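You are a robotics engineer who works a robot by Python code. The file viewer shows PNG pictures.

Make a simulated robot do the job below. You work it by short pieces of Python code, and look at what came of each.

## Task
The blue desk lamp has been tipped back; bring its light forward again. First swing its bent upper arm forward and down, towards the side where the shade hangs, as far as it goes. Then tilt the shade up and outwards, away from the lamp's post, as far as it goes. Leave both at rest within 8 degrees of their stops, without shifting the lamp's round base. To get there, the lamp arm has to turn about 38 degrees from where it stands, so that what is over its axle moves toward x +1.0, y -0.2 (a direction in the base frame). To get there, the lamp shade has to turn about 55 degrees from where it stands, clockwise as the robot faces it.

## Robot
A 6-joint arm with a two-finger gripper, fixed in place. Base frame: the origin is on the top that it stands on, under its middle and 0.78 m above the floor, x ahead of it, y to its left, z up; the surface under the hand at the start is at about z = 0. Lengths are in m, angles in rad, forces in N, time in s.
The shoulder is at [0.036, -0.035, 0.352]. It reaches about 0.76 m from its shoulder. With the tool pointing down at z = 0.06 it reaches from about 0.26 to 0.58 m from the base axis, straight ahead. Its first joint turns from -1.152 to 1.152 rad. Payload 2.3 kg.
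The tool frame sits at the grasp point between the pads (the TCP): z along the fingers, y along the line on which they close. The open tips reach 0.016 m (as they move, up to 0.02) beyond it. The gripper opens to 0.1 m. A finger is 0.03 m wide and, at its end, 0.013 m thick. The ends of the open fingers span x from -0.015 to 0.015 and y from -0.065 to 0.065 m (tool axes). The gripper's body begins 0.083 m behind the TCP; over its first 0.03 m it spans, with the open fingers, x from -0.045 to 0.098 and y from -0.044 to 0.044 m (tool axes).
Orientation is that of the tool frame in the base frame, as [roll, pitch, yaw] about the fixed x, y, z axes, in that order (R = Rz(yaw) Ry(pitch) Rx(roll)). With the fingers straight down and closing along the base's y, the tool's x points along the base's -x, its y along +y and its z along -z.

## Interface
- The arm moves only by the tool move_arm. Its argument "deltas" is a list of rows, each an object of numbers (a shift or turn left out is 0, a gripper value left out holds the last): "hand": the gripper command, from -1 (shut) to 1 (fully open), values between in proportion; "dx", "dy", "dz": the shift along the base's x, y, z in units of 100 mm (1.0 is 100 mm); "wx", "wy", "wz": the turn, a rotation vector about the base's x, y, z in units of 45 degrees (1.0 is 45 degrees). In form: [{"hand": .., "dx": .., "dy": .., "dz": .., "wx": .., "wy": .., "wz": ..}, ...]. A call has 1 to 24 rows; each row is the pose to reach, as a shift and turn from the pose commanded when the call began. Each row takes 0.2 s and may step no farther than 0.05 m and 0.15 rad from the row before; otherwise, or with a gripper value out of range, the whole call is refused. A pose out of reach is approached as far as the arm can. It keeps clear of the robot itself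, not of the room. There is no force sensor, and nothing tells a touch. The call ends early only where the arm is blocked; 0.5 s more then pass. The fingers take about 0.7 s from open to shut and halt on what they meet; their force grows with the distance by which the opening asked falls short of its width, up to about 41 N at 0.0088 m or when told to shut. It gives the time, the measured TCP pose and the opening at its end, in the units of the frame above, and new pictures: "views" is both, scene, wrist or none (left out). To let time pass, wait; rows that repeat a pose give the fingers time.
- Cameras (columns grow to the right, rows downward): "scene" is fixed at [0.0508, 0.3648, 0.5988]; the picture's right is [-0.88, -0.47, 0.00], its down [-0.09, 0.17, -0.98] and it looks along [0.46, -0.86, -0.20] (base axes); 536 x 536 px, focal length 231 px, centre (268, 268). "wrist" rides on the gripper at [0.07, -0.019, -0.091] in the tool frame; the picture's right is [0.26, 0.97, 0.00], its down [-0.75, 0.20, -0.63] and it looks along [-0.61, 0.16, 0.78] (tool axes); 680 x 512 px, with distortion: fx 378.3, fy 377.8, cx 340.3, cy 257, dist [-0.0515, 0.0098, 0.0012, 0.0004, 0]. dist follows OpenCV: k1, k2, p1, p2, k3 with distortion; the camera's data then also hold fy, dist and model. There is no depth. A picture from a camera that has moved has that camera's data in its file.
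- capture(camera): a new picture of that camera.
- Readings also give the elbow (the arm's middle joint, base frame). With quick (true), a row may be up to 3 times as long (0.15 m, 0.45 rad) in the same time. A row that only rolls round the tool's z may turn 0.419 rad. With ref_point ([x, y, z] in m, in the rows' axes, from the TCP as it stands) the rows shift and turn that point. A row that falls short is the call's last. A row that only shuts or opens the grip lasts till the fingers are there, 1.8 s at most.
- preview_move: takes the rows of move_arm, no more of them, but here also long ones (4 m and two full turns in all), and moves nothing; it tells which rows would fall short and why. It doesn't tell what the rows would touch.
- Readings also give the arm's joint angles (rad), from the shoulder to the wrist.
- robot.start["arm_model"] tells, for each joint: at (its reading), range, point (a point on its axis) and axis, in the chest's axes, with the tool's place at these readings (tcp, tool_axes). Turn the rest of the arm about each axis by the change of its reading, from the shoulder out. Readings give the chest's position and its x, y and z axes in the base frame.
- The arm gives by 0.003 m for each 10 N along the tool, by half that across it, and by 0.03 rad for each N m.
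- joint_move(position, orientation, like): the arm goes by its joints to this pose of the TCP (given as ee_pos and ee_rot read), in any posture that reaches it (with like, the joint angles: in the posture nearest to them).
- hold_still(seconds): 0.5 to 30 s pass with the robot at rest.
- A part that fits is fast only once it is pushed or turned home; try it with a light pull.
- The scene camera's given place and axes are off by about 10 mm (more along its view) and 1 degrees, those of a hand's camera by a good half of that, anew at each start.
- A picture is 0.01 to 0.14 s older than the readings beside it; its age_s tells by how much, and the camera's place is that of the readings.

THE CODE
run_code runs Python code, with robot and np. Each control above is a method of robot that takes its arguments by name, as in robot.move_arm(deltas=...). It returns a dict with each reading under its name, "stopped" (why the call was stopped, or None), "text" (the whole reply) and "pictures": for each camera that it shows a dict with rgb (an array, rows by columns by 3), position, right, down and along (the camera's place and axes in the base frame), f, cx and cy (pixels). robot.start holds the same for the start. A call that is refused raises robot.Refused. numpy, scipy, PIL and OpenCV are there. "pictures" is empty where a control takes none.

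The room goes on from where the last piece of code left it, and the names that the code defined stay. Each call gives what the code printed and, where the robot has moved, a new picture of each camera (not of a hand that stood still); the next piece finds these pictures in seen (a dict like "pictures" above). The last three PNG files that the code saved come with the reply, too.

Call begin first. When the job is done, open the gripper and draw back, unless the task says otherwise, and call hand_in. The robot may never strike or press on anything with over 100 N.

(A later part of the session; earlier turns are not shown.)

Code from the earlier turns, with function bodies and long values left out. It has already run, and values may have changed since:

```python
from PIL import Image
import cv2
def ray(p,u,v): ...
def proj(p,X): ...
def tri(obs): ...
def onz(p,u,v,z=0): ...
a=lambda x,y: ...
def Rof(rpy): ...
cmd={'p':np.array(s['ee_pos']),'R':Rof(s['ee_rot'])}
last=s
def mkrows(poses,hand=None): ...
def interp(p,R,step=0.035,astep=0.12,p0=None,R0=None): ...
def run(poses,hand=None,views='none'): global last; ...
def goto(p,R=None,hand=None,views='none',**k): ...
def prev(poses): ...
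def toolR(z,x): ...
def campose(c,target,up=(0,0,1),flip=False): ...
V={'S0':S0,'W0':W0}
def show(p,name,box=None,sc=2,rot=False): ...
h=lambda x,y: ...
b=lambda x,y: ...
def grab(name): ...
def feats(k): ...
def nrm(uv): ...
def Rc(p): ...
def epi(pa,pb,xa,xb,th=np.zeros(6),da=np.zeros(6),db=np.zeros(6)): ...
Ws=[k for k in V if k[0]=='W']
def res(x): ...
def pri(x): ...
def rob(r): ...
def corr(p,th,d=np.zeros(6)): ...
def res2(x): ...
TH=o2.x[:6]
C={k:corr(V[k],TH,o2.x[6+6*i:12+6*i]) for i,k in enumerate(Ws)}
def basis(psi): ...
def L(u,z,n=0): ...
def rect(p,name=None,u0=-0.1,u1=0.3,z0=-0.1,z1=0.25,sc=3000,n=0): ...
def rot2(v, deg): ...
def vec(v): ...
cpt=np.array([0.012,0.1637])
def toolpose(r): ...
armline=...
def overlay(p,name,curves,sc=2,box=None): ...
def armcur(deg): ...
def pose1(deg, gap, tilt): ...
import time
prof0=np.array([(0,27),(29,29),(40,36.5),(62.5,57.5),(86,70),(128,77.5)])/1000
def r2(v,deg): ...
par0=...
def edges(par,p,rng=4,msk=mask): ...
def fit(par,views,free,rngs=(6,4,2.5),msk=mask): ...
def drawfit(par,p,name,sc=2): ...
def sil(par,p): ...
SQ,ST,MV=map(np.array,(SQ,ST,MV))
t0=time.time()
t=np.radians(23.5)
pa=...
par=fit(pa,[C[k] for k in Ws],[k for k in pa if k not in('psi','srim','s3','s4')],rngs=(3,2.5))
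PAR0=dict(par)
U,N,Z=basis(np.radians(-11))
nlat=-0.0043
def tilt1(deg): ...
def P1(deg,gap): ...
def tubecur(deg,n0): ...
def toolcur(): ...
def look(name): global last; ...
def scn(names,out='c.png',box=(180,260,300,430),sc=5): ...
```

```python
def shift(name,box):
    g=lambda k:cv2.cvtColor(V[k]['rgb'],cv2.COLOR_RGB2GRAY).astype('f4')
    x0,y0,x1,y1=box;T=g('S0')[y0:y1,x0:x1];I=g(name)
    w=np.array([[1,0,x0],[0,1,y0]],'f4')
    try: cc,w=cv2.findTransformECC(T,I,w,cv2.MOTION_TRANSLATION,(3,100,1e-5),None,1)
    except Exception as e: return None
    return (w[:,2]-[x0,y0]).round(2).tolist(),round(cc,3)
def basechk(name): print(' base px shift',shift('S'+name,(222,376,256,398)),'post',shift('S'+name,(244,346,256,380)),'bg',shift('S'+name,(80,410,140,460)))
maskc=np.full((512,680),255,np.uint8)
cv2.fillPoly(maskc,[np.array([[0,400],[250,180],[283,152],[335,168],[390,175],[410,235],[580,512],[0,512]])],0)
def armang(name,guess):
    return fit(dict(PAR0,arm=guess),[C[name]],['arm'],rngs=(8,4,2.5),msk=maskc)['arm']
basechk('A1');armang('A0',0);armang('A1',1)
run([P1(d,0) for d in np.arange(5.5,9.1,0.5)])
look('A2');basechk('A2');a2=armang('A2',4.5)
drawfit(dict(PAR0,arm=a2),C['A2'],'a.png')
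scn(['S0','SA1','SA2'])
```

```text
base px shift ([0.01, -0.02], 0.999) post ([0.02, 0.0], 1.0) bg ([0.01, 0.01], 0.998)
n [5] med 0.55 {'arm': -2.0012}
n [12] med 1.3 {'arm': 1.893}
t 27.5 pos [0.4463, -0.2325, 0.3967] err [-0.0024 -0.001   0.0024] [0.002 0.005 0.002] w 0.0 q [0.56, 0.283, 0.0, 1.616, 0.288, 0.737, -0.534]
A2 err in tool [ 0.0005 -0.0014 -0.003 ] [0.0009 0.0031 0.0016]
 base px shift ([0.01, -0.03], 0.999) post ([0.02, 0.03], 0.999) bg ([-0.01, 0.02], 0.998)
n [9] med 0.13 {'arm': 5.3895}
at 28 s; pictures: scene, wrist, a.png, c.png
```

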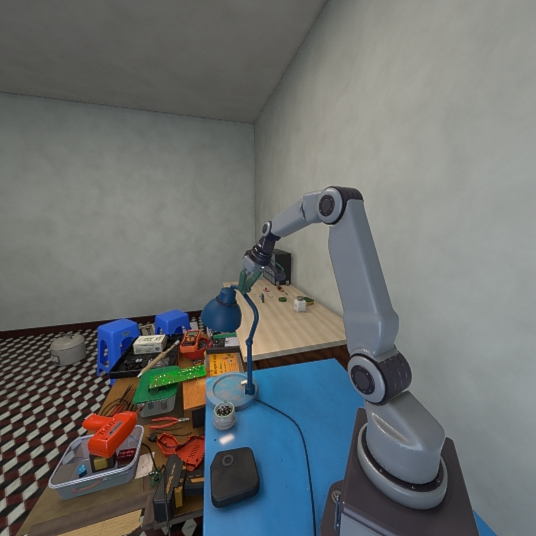

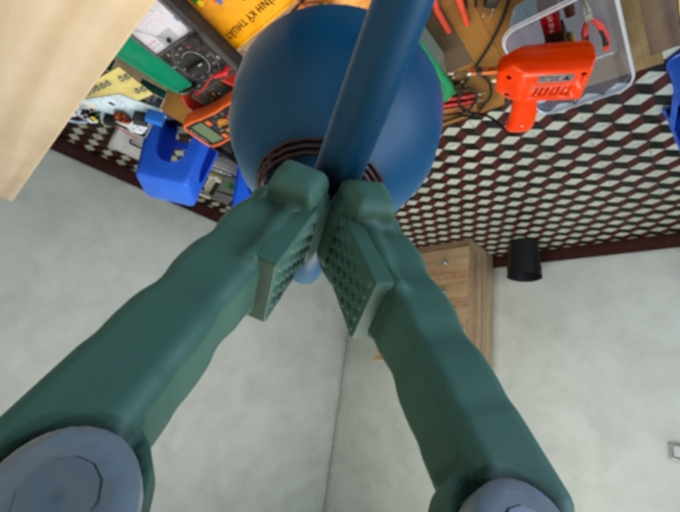

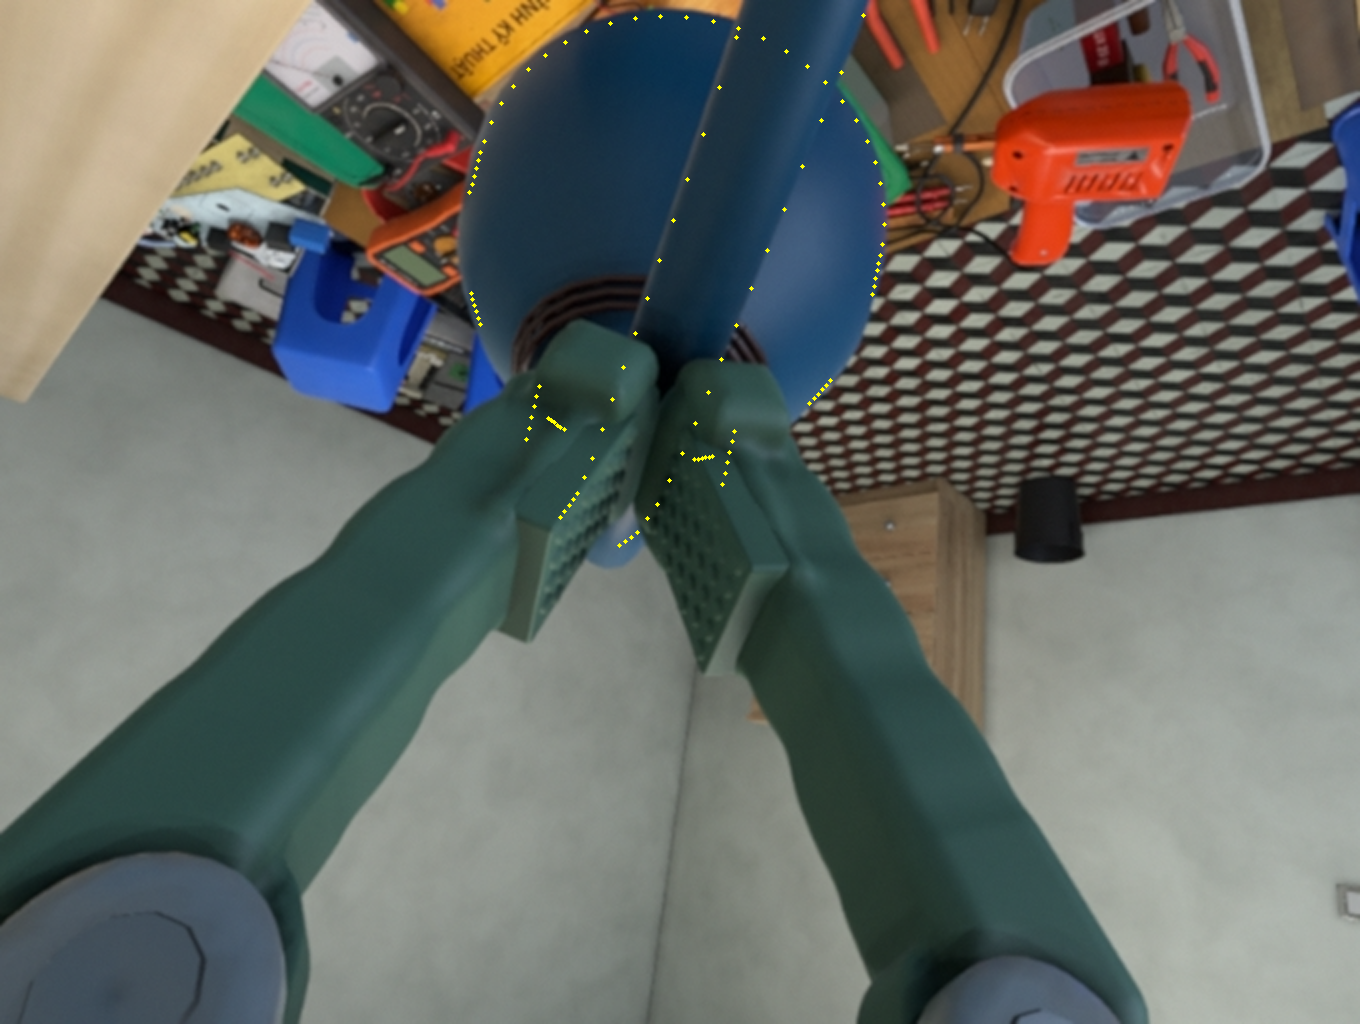

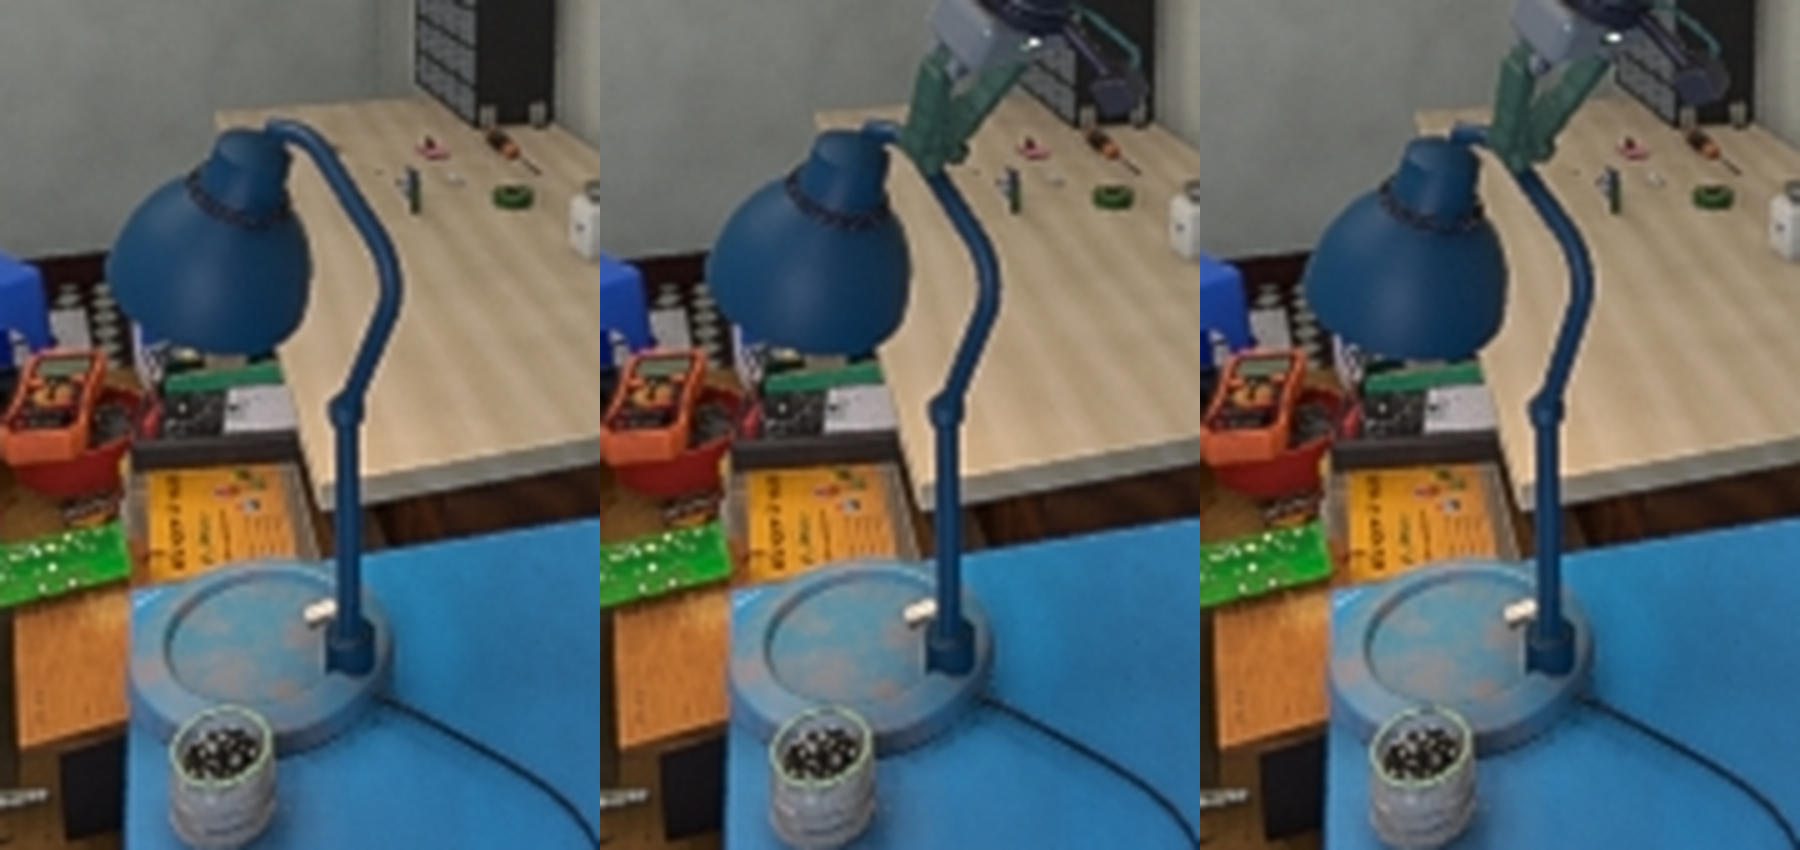

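```python
run([P1(d,0) for d in np.arange(9.75,15.1,0.75)])
look('A3');basechk('A3')
run([P1(d,0) for d in np.arange(15.75,21.1,0.75)])
look('A4');basechk('A4');a4=armang('A4',17)
drawfit(dict(PAR0,arm=a4),C['A4'],'a.png')
scn(['S0','SA3','SA4'])
```

```text
t 29.9 pos [0.4653, -0.2343, 0.3923] err [-0.001   0.0007  0.0013] [ 0.001  0.002 -0.004] w 0.0 q [0.538, 0.363, 0.0, 1.487, 0.229, 0.813, -0.459]
A3 err in tool [ 0.0002  0.0005 -0.0016] [-0.001   0.0023 -0.0054]
 base px shift ([-0.01, -0.05], 0.998) post ([0.01, 0.02], 0.999) bg ([0.0, 0.02], 0.998)
t 32.5 pos [0.483, -0.2405, 0.3875] err [-0.0005 -0.0022  0.0016] [0.004 0.001 0.   ] w 0.0 q [0.52, 0.454, 0.0, 1.346, 0.19, 0.901, -0.412]
A4 err in tool [-0.0007 -0.0022 -0.0014] [ 0.0003 -0.0011  0.0017]
 base px shift ([0.01, -0.06], 0.996) post ([0.03, 0.05], 0.999) bg ([0.0, 0.01], 0.998)
n [8] med 0.85 {'arm': 17.0504}
at 33 s; pictures: scene, wrist, a.png, c.png
```

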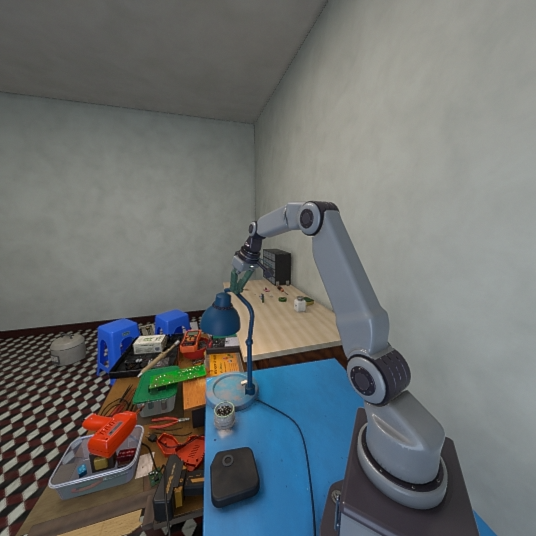

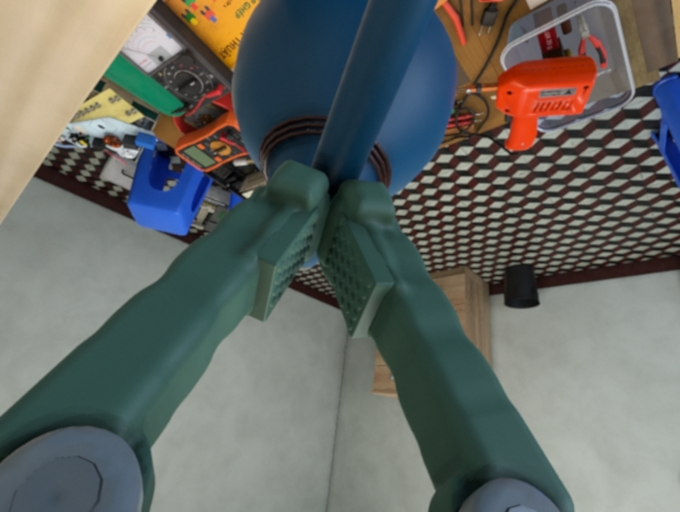

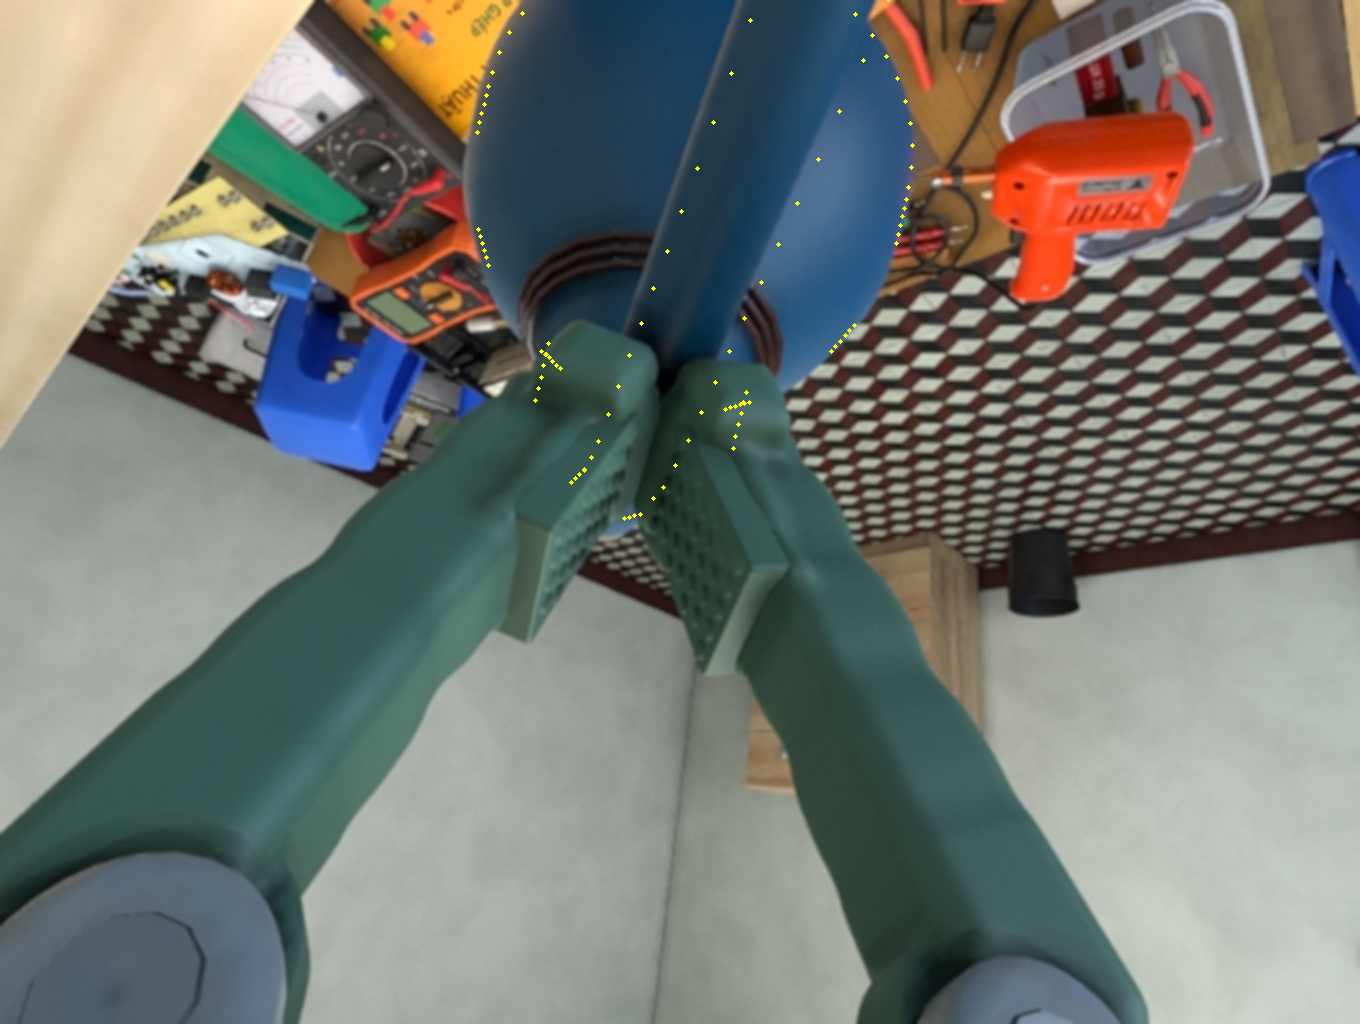

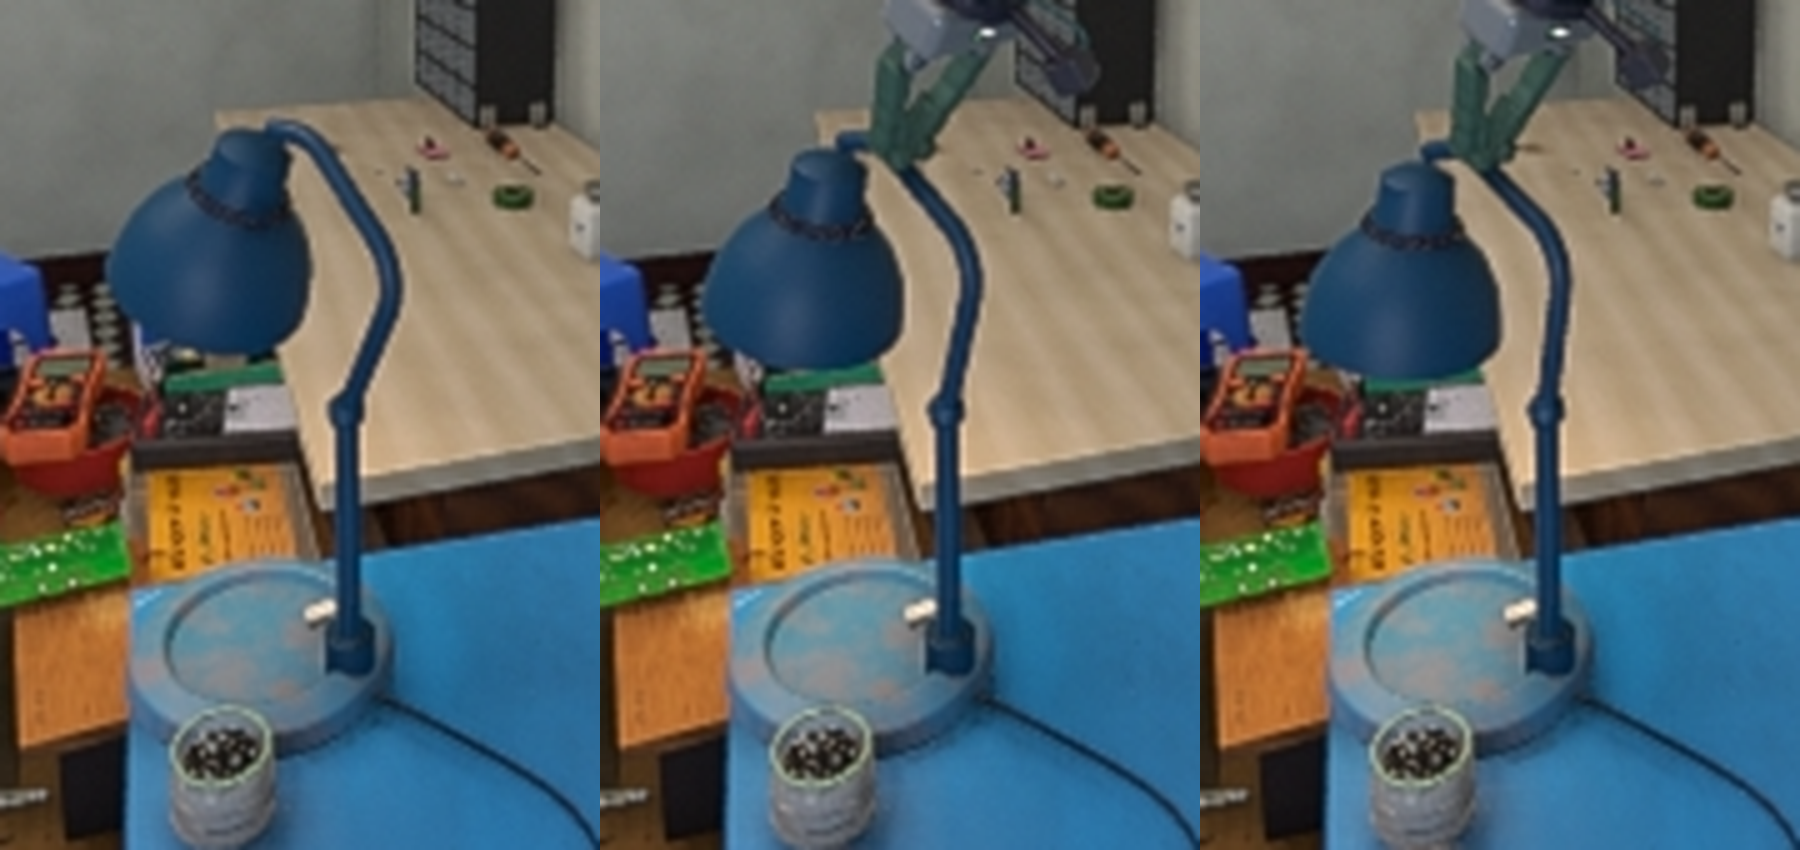

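```python
def P1(deg,gap):
    p,R=pose1(deg,gap,max(tilt1(deg),19));du=rot2(cpt,deg)[0]-cpt[0]
    k=np.clip((deg-21)/6,0,1)
    return p+N*(nlat-0.028*du*k),R
run([P1(d,0) for d in np.arange(21.75,28.6,0.75)])
look('A5');basechk('A5')
run([P1(d,0) for d in np.arange(29.25,36.1,0.75)])
look('A6');basechk('A6')
drawfit(dict(PAR0,arm=33),C['A6'],'a.png')
scn(['S0','SA5','SA6'])
```

```text
t 35.3 pos [0.5026, -0.2446, 0.3798] err [-0.0012 -0.0002  0.0027] [-0.001  0.    -0.   ] w 0.0 q [0.499, 0.567, 0.0, 1.169, 0.145, 1.007, -0.36]
A5 err in tool [-0.0001 -0.0004 -0.0029] [-0.0015  0.0002 -0.0003]
 base px shift ([-0.03, -0.07], 0.991) post ([0.01, 0.07], 0.998) bg ([0.0, 0.02], 0.997)
t 38.2 pos [0.5211, -0.2497, 0.3678] err [-0.0021 -0.001   0.0022] [-0.002 -0.002  0.001] w 0.0 q [0.483, 0.698, 0.0, 0.962, 0.113, 1.134, -0.323]
A6 err in tool [ 0.0009 -0.0014 -0.0026] [-0.0019 -0.0019  0.0008]
 base px shift ([-0.0, -0.07], 0.988) post ([0.01, 0.08], 0.996) bg ([-0.01, 0.03], 0.996)
at 39 s; pictures: scene, wrist, a.png, c.png
```

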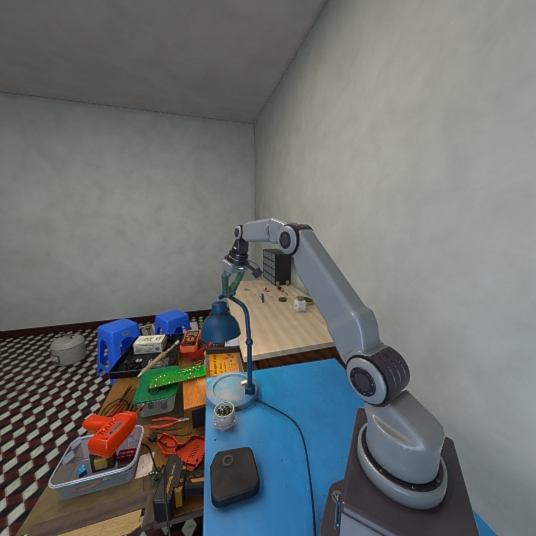

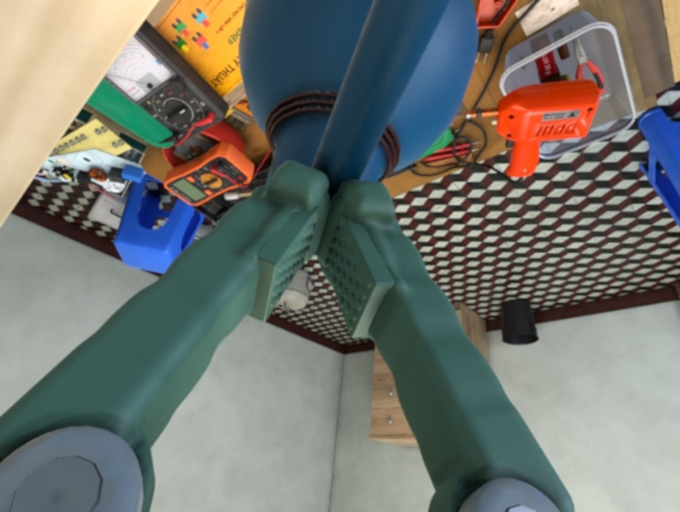

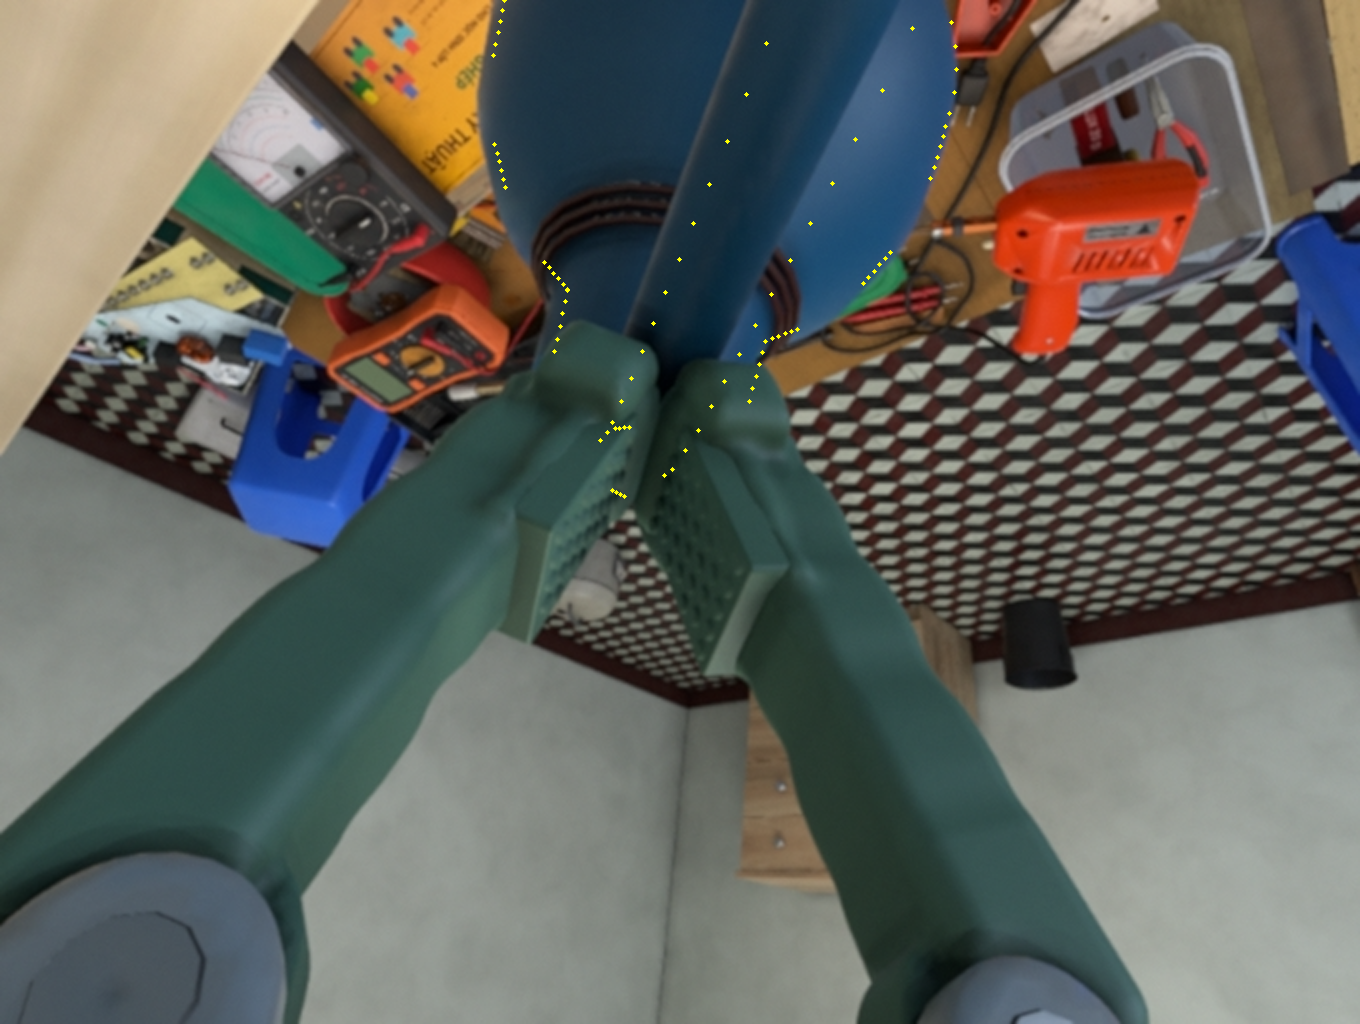

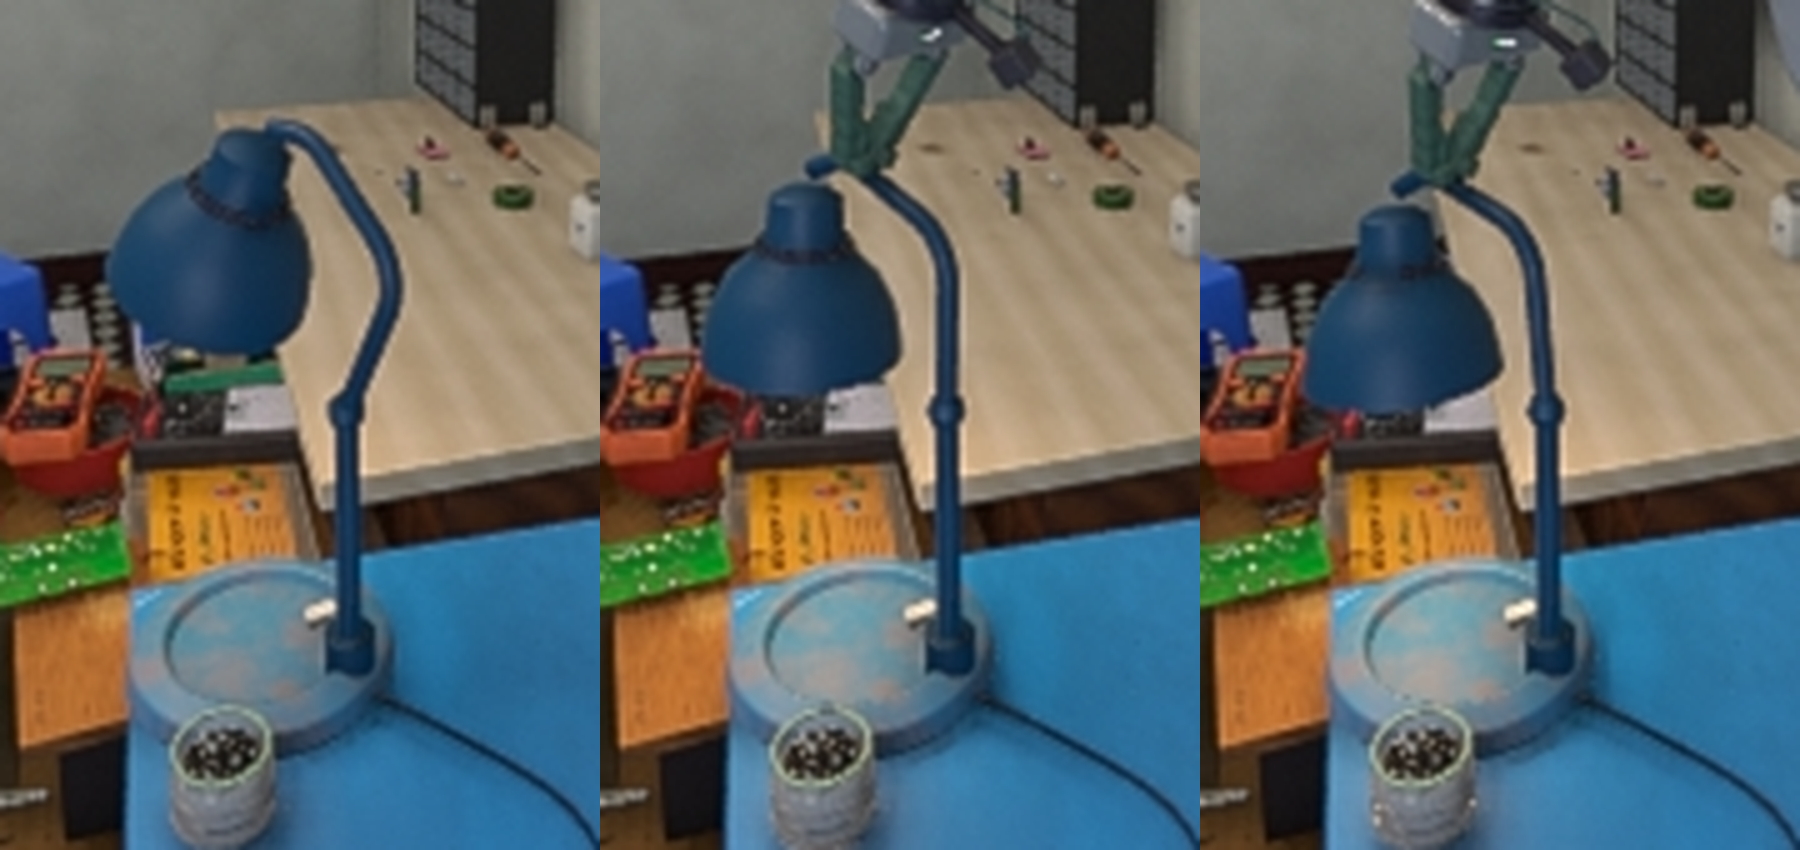

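```python
def dshift(k0,k1,box):
    g=lambda k:cv2.cvtColor(V[k]['rgb'],cv2.COLOR_RGB2GRAY).astype('f4')
    x0,y0,x1,y1=box;w=np.array([[1,0,x0],[0,1,y0]],'f4')
    try: cc,w=cv2.findTransformECC(g(k0)[y0:y1,x0:x1],g(k1),w,cv2.MOTION_TRANSLATION,(3,100,1e-5),None,1)
    except Exception: return None
    return (w[:,2]-[x0,y0]).round(2).tolist()
pk='A6';d0=36
for d in(37.5,39,40.5,42):
    run([P1(x,0) for x in np.linspace(d0,d,4)[1:]]);k='A%g'%d;look(k);basechk(k)
    print('  arm moved px',dshift('S'+pk,'S'+k,(236,298,252,312)),'neck',dshift('S'+pk,'S'+k,(214,298,230,310)));pk=k;d0=d
    tp,tR=toolpose(last)
    if tR.inv().apply(tp-cmd['p'])[2]<-0.0048: break
scn(['SA6','S'+k])
```

```text
t 39.6 pos [0.5266, -0.2499, 0.3652] err [-0.0003 -0.0004  0.0022] [0.003 0.001 0.002] w 0.0 q [0.482, 0.731, 0.0, 0.908, 0.11, 1.169, -0.316]
A37.5 err in tool [-0.0007 -0.0004 -0.0019] [0.0009 0.0016 0.0036]
 base px shift ([-0.02, -0.07], 0.986) post ([0.0, 0.1], 0.996) bg ([-0.01, 0.03], 0.996)
  arm moved px [-0.37, 0.37] neck [-0.04, 0.79]
t 41.1 pos [0.5291, -0.2509, 0.362] err [-0.0014 -0.0006  0.0016] [-0.002 -0.003  0.002] w 0.0 q [0.476, 0.756, 0.0, 0.869, 0.099, 1.187, -0.307]
A39 err in tool [ 0.0005 -0.0009 -0.0019] [-0.0039 -0.0026  0.0012]
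 base px shift ([-0.03, -0.09], 0.987) post ([0.02, 0.08], 0.995) bg ([-0.01, 0.02], 0.996)
  arm moved px [-0.47, 0.28] neck [-0.08, 0.81]
t 42.4 pos [0.5327, -0.2513, 0.3605] err [-0.0014 -0.0002  0.0029] [-0.001 -0.002  0.001] w 0.0 q [0.475, 0.784, 0.0, 0.824, 0.098, 1.215, -0.302]
A40.5 err in tool [ 0.0002 -0.0005 -0.0031] [-0.0008 -0.0023  0.0013]
 base px shift ([-0.02, -0.06], 0.986) post ([0.0, 0.1], 0.993) bg ([-0.01, 0.03], 0.996)
  arm moved px [-0.32, 0.22] neck [-0.06, 0.62]
t 43.7 pos [0.5371, -0.2524, 0.3567] err [-0.0003 -0.0006  0.0019] [-0.001 -0.001  0.001] w 0.0 q [0.471, 0.803, 0.0, 0.796, 0.094, 1.222, -0.3]
A42 err in tool [-0.0006 -0.0007 -0.0016] [-0.0008 -0.0023  0.0013]
 base px shift ([-0.01, -0.1], 0.986) post ([0.02, 0.1], 0.993) bg ([0.01, 0.04], 0.996)
  arm moved px [-0.35, 0.49] neck [-0.06, 0.77]
at 44 s; pictures: scene, wrist, c.png
```

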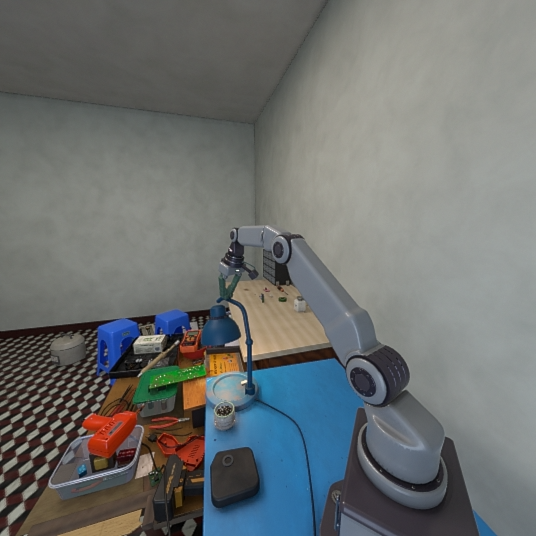

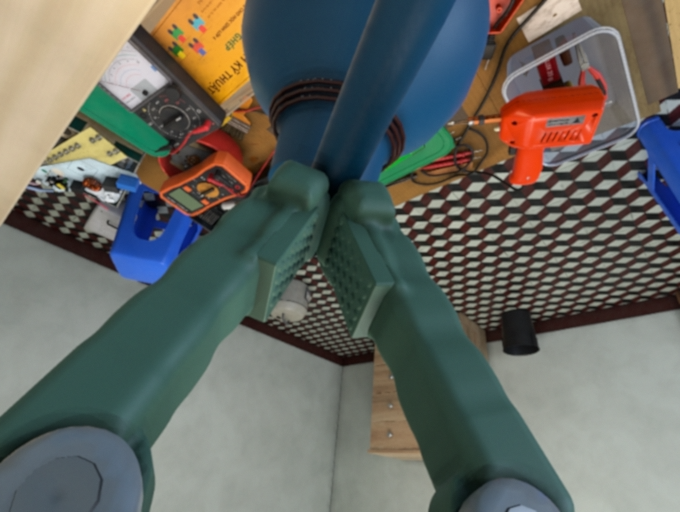

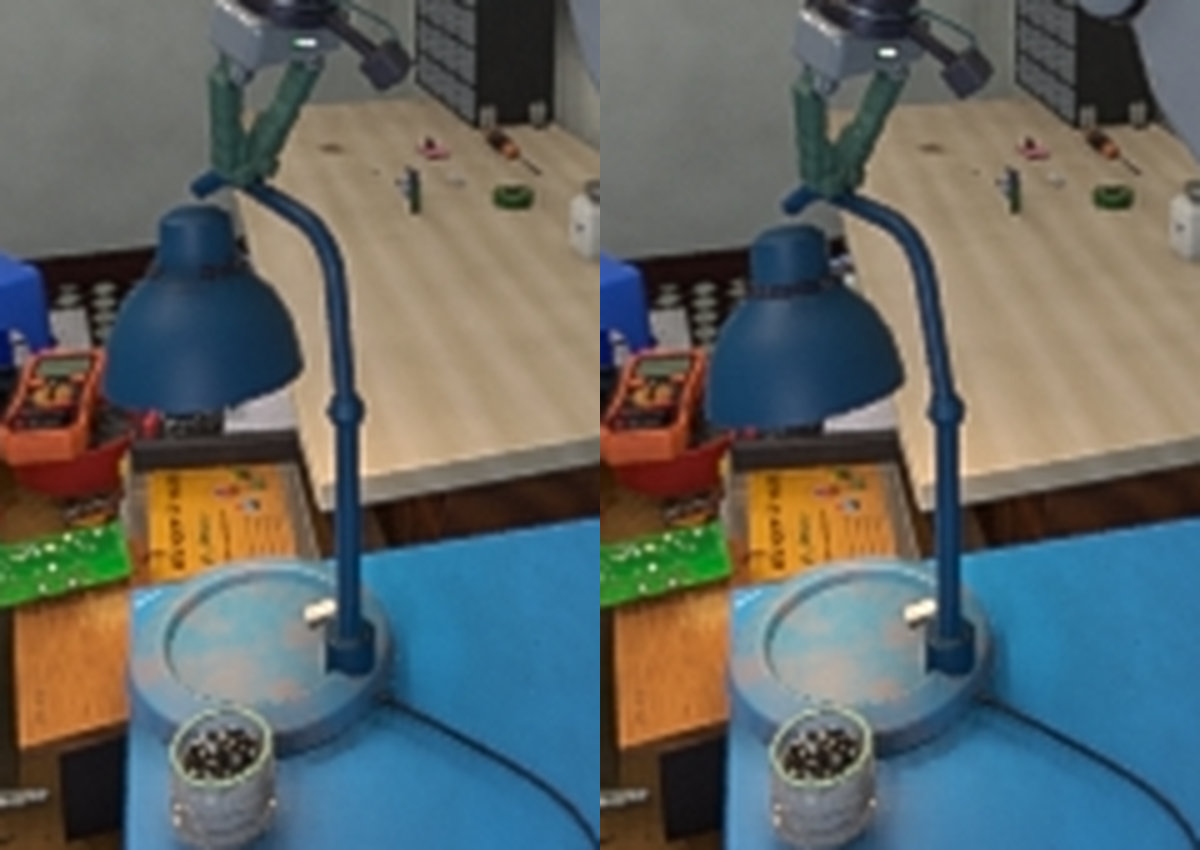

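```python
for d in(43,44,45):
    run([P1(x,0) for x in np.linspace(d0,d,4)[1:]]);k='A%g'%d;look(k);basechk(k)
    mv=dshift('S'+pk,'S'+k,(214,302,230,314))
    print('  arm moved px',dshift('S'+pk,'S'+k,(236,298,252,312)),'neck',mv);pk=k;d0=d
    tp,tR=toolpose(last)
    if tR.inv().apply(tp-cmd['p'])[2]<-0.0048 or mv[1]<0.2: break
scn(['SA42','S'+k])
```

```text
t 44.9 pos [0.5392, -0.2525, 0.3551] err [-0.0004 -0.0002  0.0023] [-0.001 -0.002  0.001] w 0.0 q [0.471, 0.813, 0.0, 0.785, 0.096, 1.223, -0.298]
A43 err in tool [-0.0004 -0.0003 -0.0022] [-0.0008 -0.0023  0.0013]
 base px shift ([-0.02, -0.1], 0.986) post ([0.03, 0.12], 0.991) bg ([-0.01, 0.05], 0.995)
  arm moved px [-0.3, 0.08] neck [-0.07, 0.3]
t 46.2 pos [0.5399, -0.254, 0.3535] err [-0.0019 -0.0012  0.0027] [-0.     0.001  0.002] w 0.0 q [0.471, 0.824, 0.0, 0.768, 0.094, 1.23, -0.297]
A44 err in tool [ 0.0006 -0.0016 -0.003 ] [-0.0023  0.0011  0.0016]
 base px shift ([-0.02, -0.11], 0.985) post ([0.01, 0.12], 0.991) bg ([-0.0, 0.06], 0.994)
  arm moved px [-0.03, 0.26] neck [-0.04, 0.27]
t 47.7 pos [0.5404, -0.2523, 0.3553] err [-0.0035  0.0009  0.0065] [-0.005  0.001  0.001] w 0.0 q [0.468, 0.833, 0.0, 0.749, 0.091, 1.239, -0.293]
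A45 err in tool [ 0.0013  0.0001 -0.0072] [-0.0043  0.0004  0.0009]
 base px shift ([0.02, -0.17], 0.985) post ([0.02, 0.1], 0.991) bg ([-0.01, 0.08], 0.993)
  arm moved px [-0.11, -0.16] neck [-0.0, 0.04]
at 48 s; pictures: scene, wrist, c.png
```

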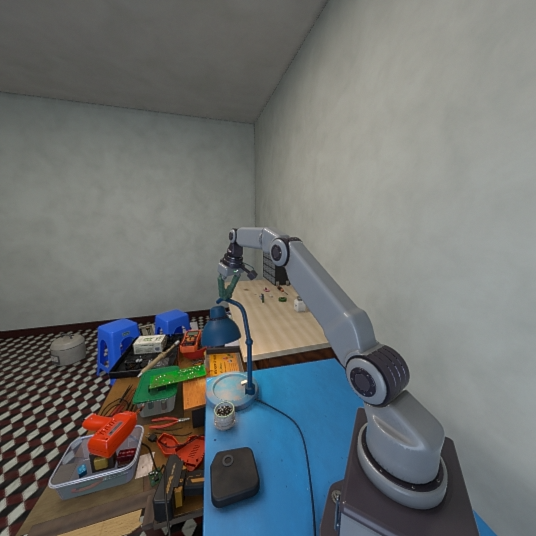

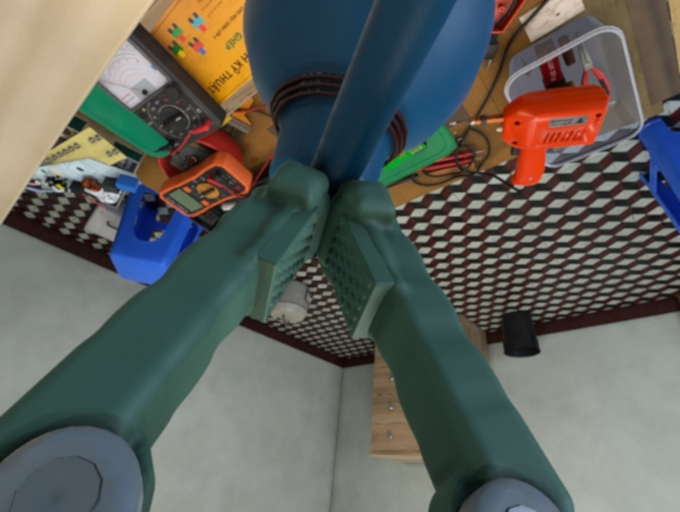

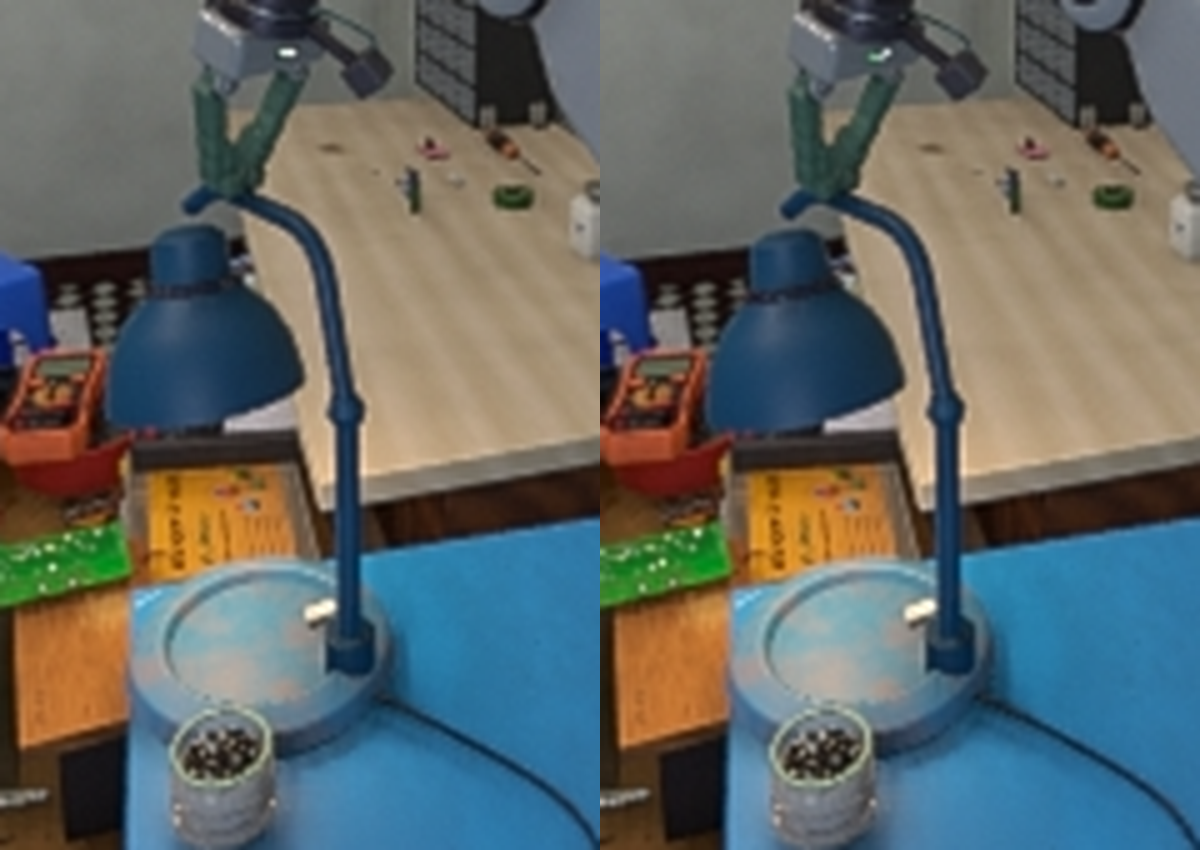

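```python
run([P1(43.5,0),P1(43,0.004),P1(43,0.01)])
zt=cmd['R'].apply([0,0,1])
goto(cmd['p']-zt*0.06,step=0.02)
look('B0');basechk('B0');print(dshift('SA45','SB0',(214,302,230,314)))
goto([0.44,-0.10,0.43])
p,R=campose(np.array([0.55,0.08,0.30]),[0.53,-0.25,0.20],flip=True); print(p)
prev([(p,R)])
goto(p,R,hand=1);look('B1')
p,R=campose(np.array([0.40,0.06,0.27]),[0.53,-0.25,0.19],flip=True); print(p)
prev([(p,R)])
pB=fit(dict(PAR0,arm=38.5),[C['B1']],['arm','psi'],rngs=(10,6,4,2.5))
drawfit(pB,C['B1'],'a.png')
```

```text
t 49.2 pos [0.5396, -0.2538, 0.3637] err [-0.0005 -0.0014  0.0009] [-0.002  0.     0.001] w 0.0 q [0.471, 0.829, 0.0, 0.719, 0.093, 1.274, -0.293]
t 50.4 pos [0.5196, -0.2495, 0.4205] err [-0.0013 -0.0009  0.001 ] [-0.002 -0.002  0.002] w 0.0 q [0.48, 0.778, 0.0, 0.585, 0.093, 1.459, -0.284]
B0 err in tool [ 0.0007 -0.001  -0.0008] [-0.0025  0.0001  0.0015]
 base px shift ([0.05, -0.14], 0.984) post ([0.04, 0.13], 0.991) bg ([-0.02, 0.0], 0.997)
[-0.02, -0.06]
t 52.5 pos [0.4394, -0.1055, 0.4277] err [-0.0006 -0.0055 -0.0023] [-0.004 -0.003  0.002] w 0.0 q [0.239, 0.211, 0.0, 1.499, 0.014, 1.096, -0.052]
[ 0.54356535 -0.03092719  0.26542031]
every row is in reach
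t 56.1 pos [0.5423, -0.0321, 0.2647] err [-0.0013 -0.0012 -0.0007] [ 0.002 -0.     0.001] w 0.1 q [-0.157, 1.019, 0.0, 0.84, -0.583, 1.452, 2.171]
B1 err in tool [-0.0012 -0.0008  0.0014] [0.0005 0.0003 0.0015]
[ 0.44396127 -0.04408684  0.24215513]
every row is in reach
n [171] med 0.5 {'arm': 37.3833, 'psi': -12.0448}
at 57 s; pictures: scene, wrist, a.png
```

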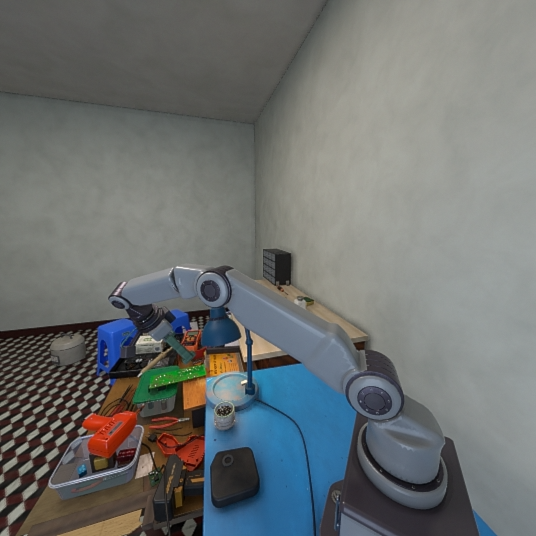

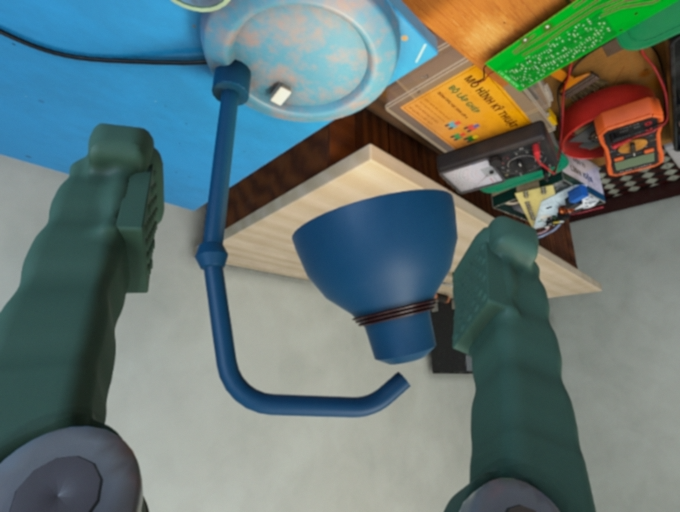

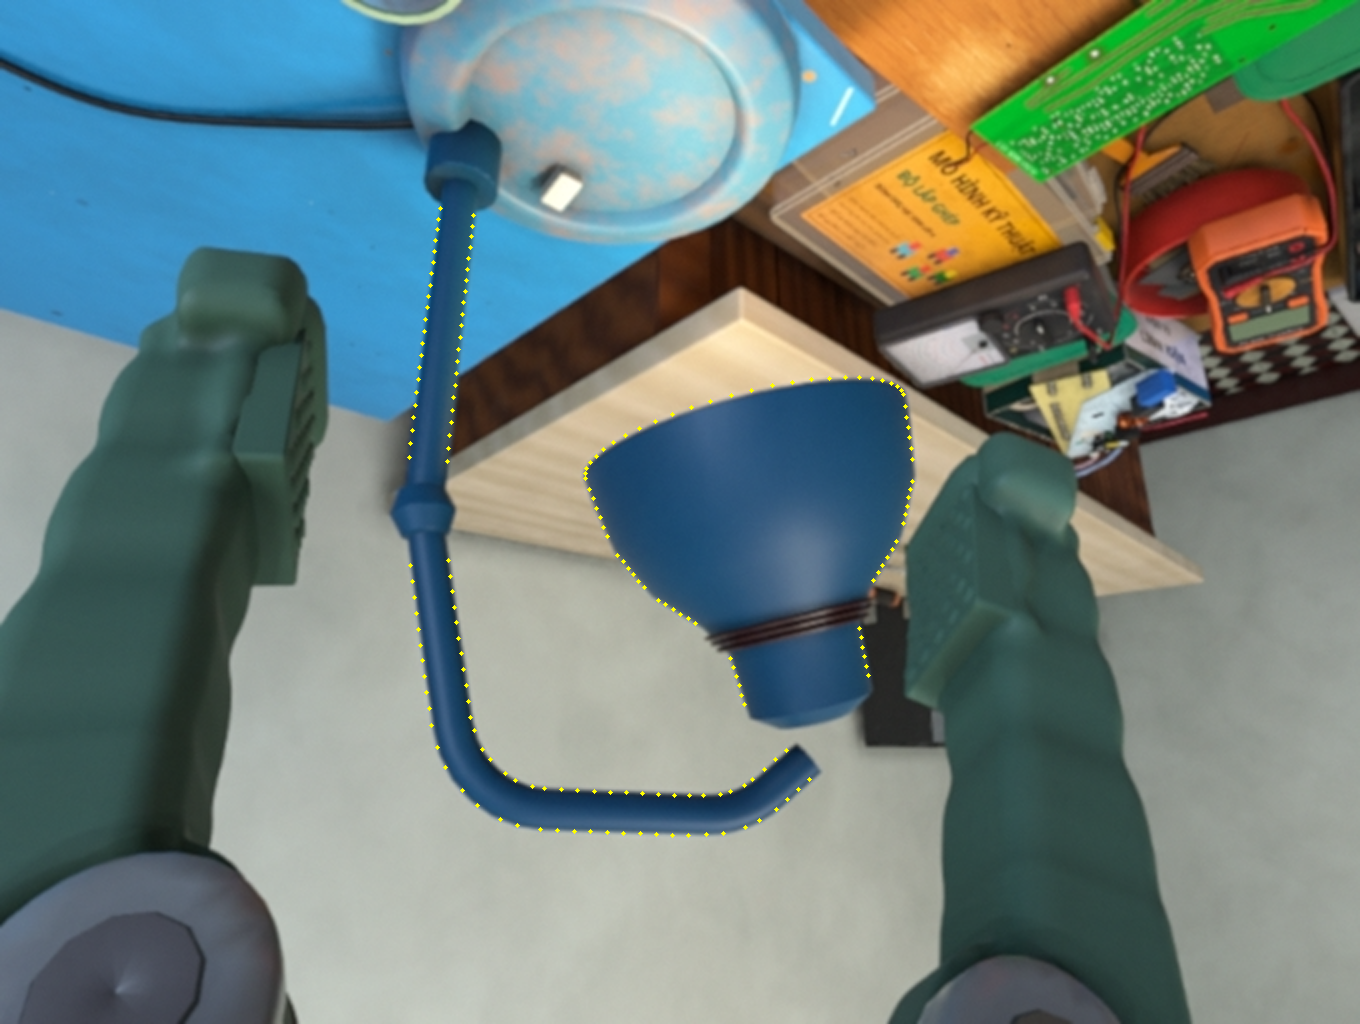

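```python
p,R=campose(np.array([0.33,-0.02,0.33]),[0.53,-0.25,0.19],flip=True); print(p)
goto(p,R);look('B2')
pB=fit(pB,[C['B1'],C['B2']],['arm','psi','tilt'],rngs=(6,4,2.5))
pB=fit(pB,[C['B1'],C['B2']],['arm','psi','tilt','kx','ky','kz'],rngs=(3,2.5))
drawfit(pB,C['B2'],'a.png')
U,N,Z=basis(np.radians(pB['psi']));K0=np.array([pB['kx'],pB['ky'],pB['kz']])
A2=rot2([pB['au'],pB['az']],pB['arm']);t0_=pB['tilt']-pB['arm'];print(A2,t0_)
H=rot2([0.074,0.178],pB['arm']);print(H)
def P2(deg,gap,yaw=None,pitch=None,s_=0.099):
    t=np.radians(t0_+deg);ax=np.array([np.sin(t),-np.cos(t)]);e1=np.array([np.cos(t),np.sin(t)])
    A=H+rot2(A2-H,-deg);rho=np.interp(s_,[0.084,0.117],[0.069,0.0738])
    c=A+s_*ax-rho*e1;n=e1+0.145*ax;n/=np.linalg.norm(n);n3=vec(n)
    yaw=np.radians(np.interp(deg,[0,55],[48,36]) if yaw is None else yaw);pitch=np.radians(np.interp(deg,[0,55],[-15,0]) if pitch is None else pitch)
    zt=(np.cos(yaw)*U-np.sin(yaw)*N)*np.cos(pitch)+np.sin(pitch)*Z;xt=np.sin(yaw)*U+np.cos(yaw)*N
    R=toolR(zt,xt);nt=R.inv().apply(n3)
    sup=np.array([0.009,0.007*np.clip(nt[1]/0.25,-1,1),0.012])+0.004*nt
    return L(*c,0.003)-n3*gap-R.apply(sup),R
p0,R0=P2(0,0.006);zt=R0.apply([0,0,1])
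print(p0,P2(55,0)[0])
prev([(p0-zt*0.08,R0),(p0,R0)]+[P2(d,0) for d in range(0,66,5)])
```

```text
[ 0.39934991 -0.09931399  0.28058461]
t 58.4 pos [0.3979, -0.1031, 0.2825] err [-0.0014 -0.0038  0.0019] [ 0.001 -0.004  0.003] w 0.1 q [0.093, 0.26, 0.0, 2.129, -0.681, 0.506, 1.587]
B2 err in tool [-0.0032 -0.0022 -0.0011] [-0.0031 -0.0013  0.0009]
n [170, 131] med 0.55 {'arm': 37.4877, 'psi': -12.0763, 'tilt': 23.5549}
n [171, 144] med 0.43 {'arm': 37.2432, 'psi': -11.4826, 'tilt': 23.5022, 'kx': 0.4264, 'ky': -0.2244, 'kz': 0.2115}
[0.16784579 0.07680581] -13.740997767282039
[0.16663495 0.09691643]
[ 0.4786427  -0.23047113  0.22134765] [ 0.60058298 -0.25701324  0.16734078]
would fall short: row 1, 2, 3, 4, 5, 6, 7, 8, 9, 10, 11, 12, 13, 14, 15, 16 (row 1: joint 6 at its end (1 is at the shoulder); short by 0.061 m and 1.169 rad; another posture of the arm reaches the last pose)
at 59 s; pictures: scene, wrist, a.png
```

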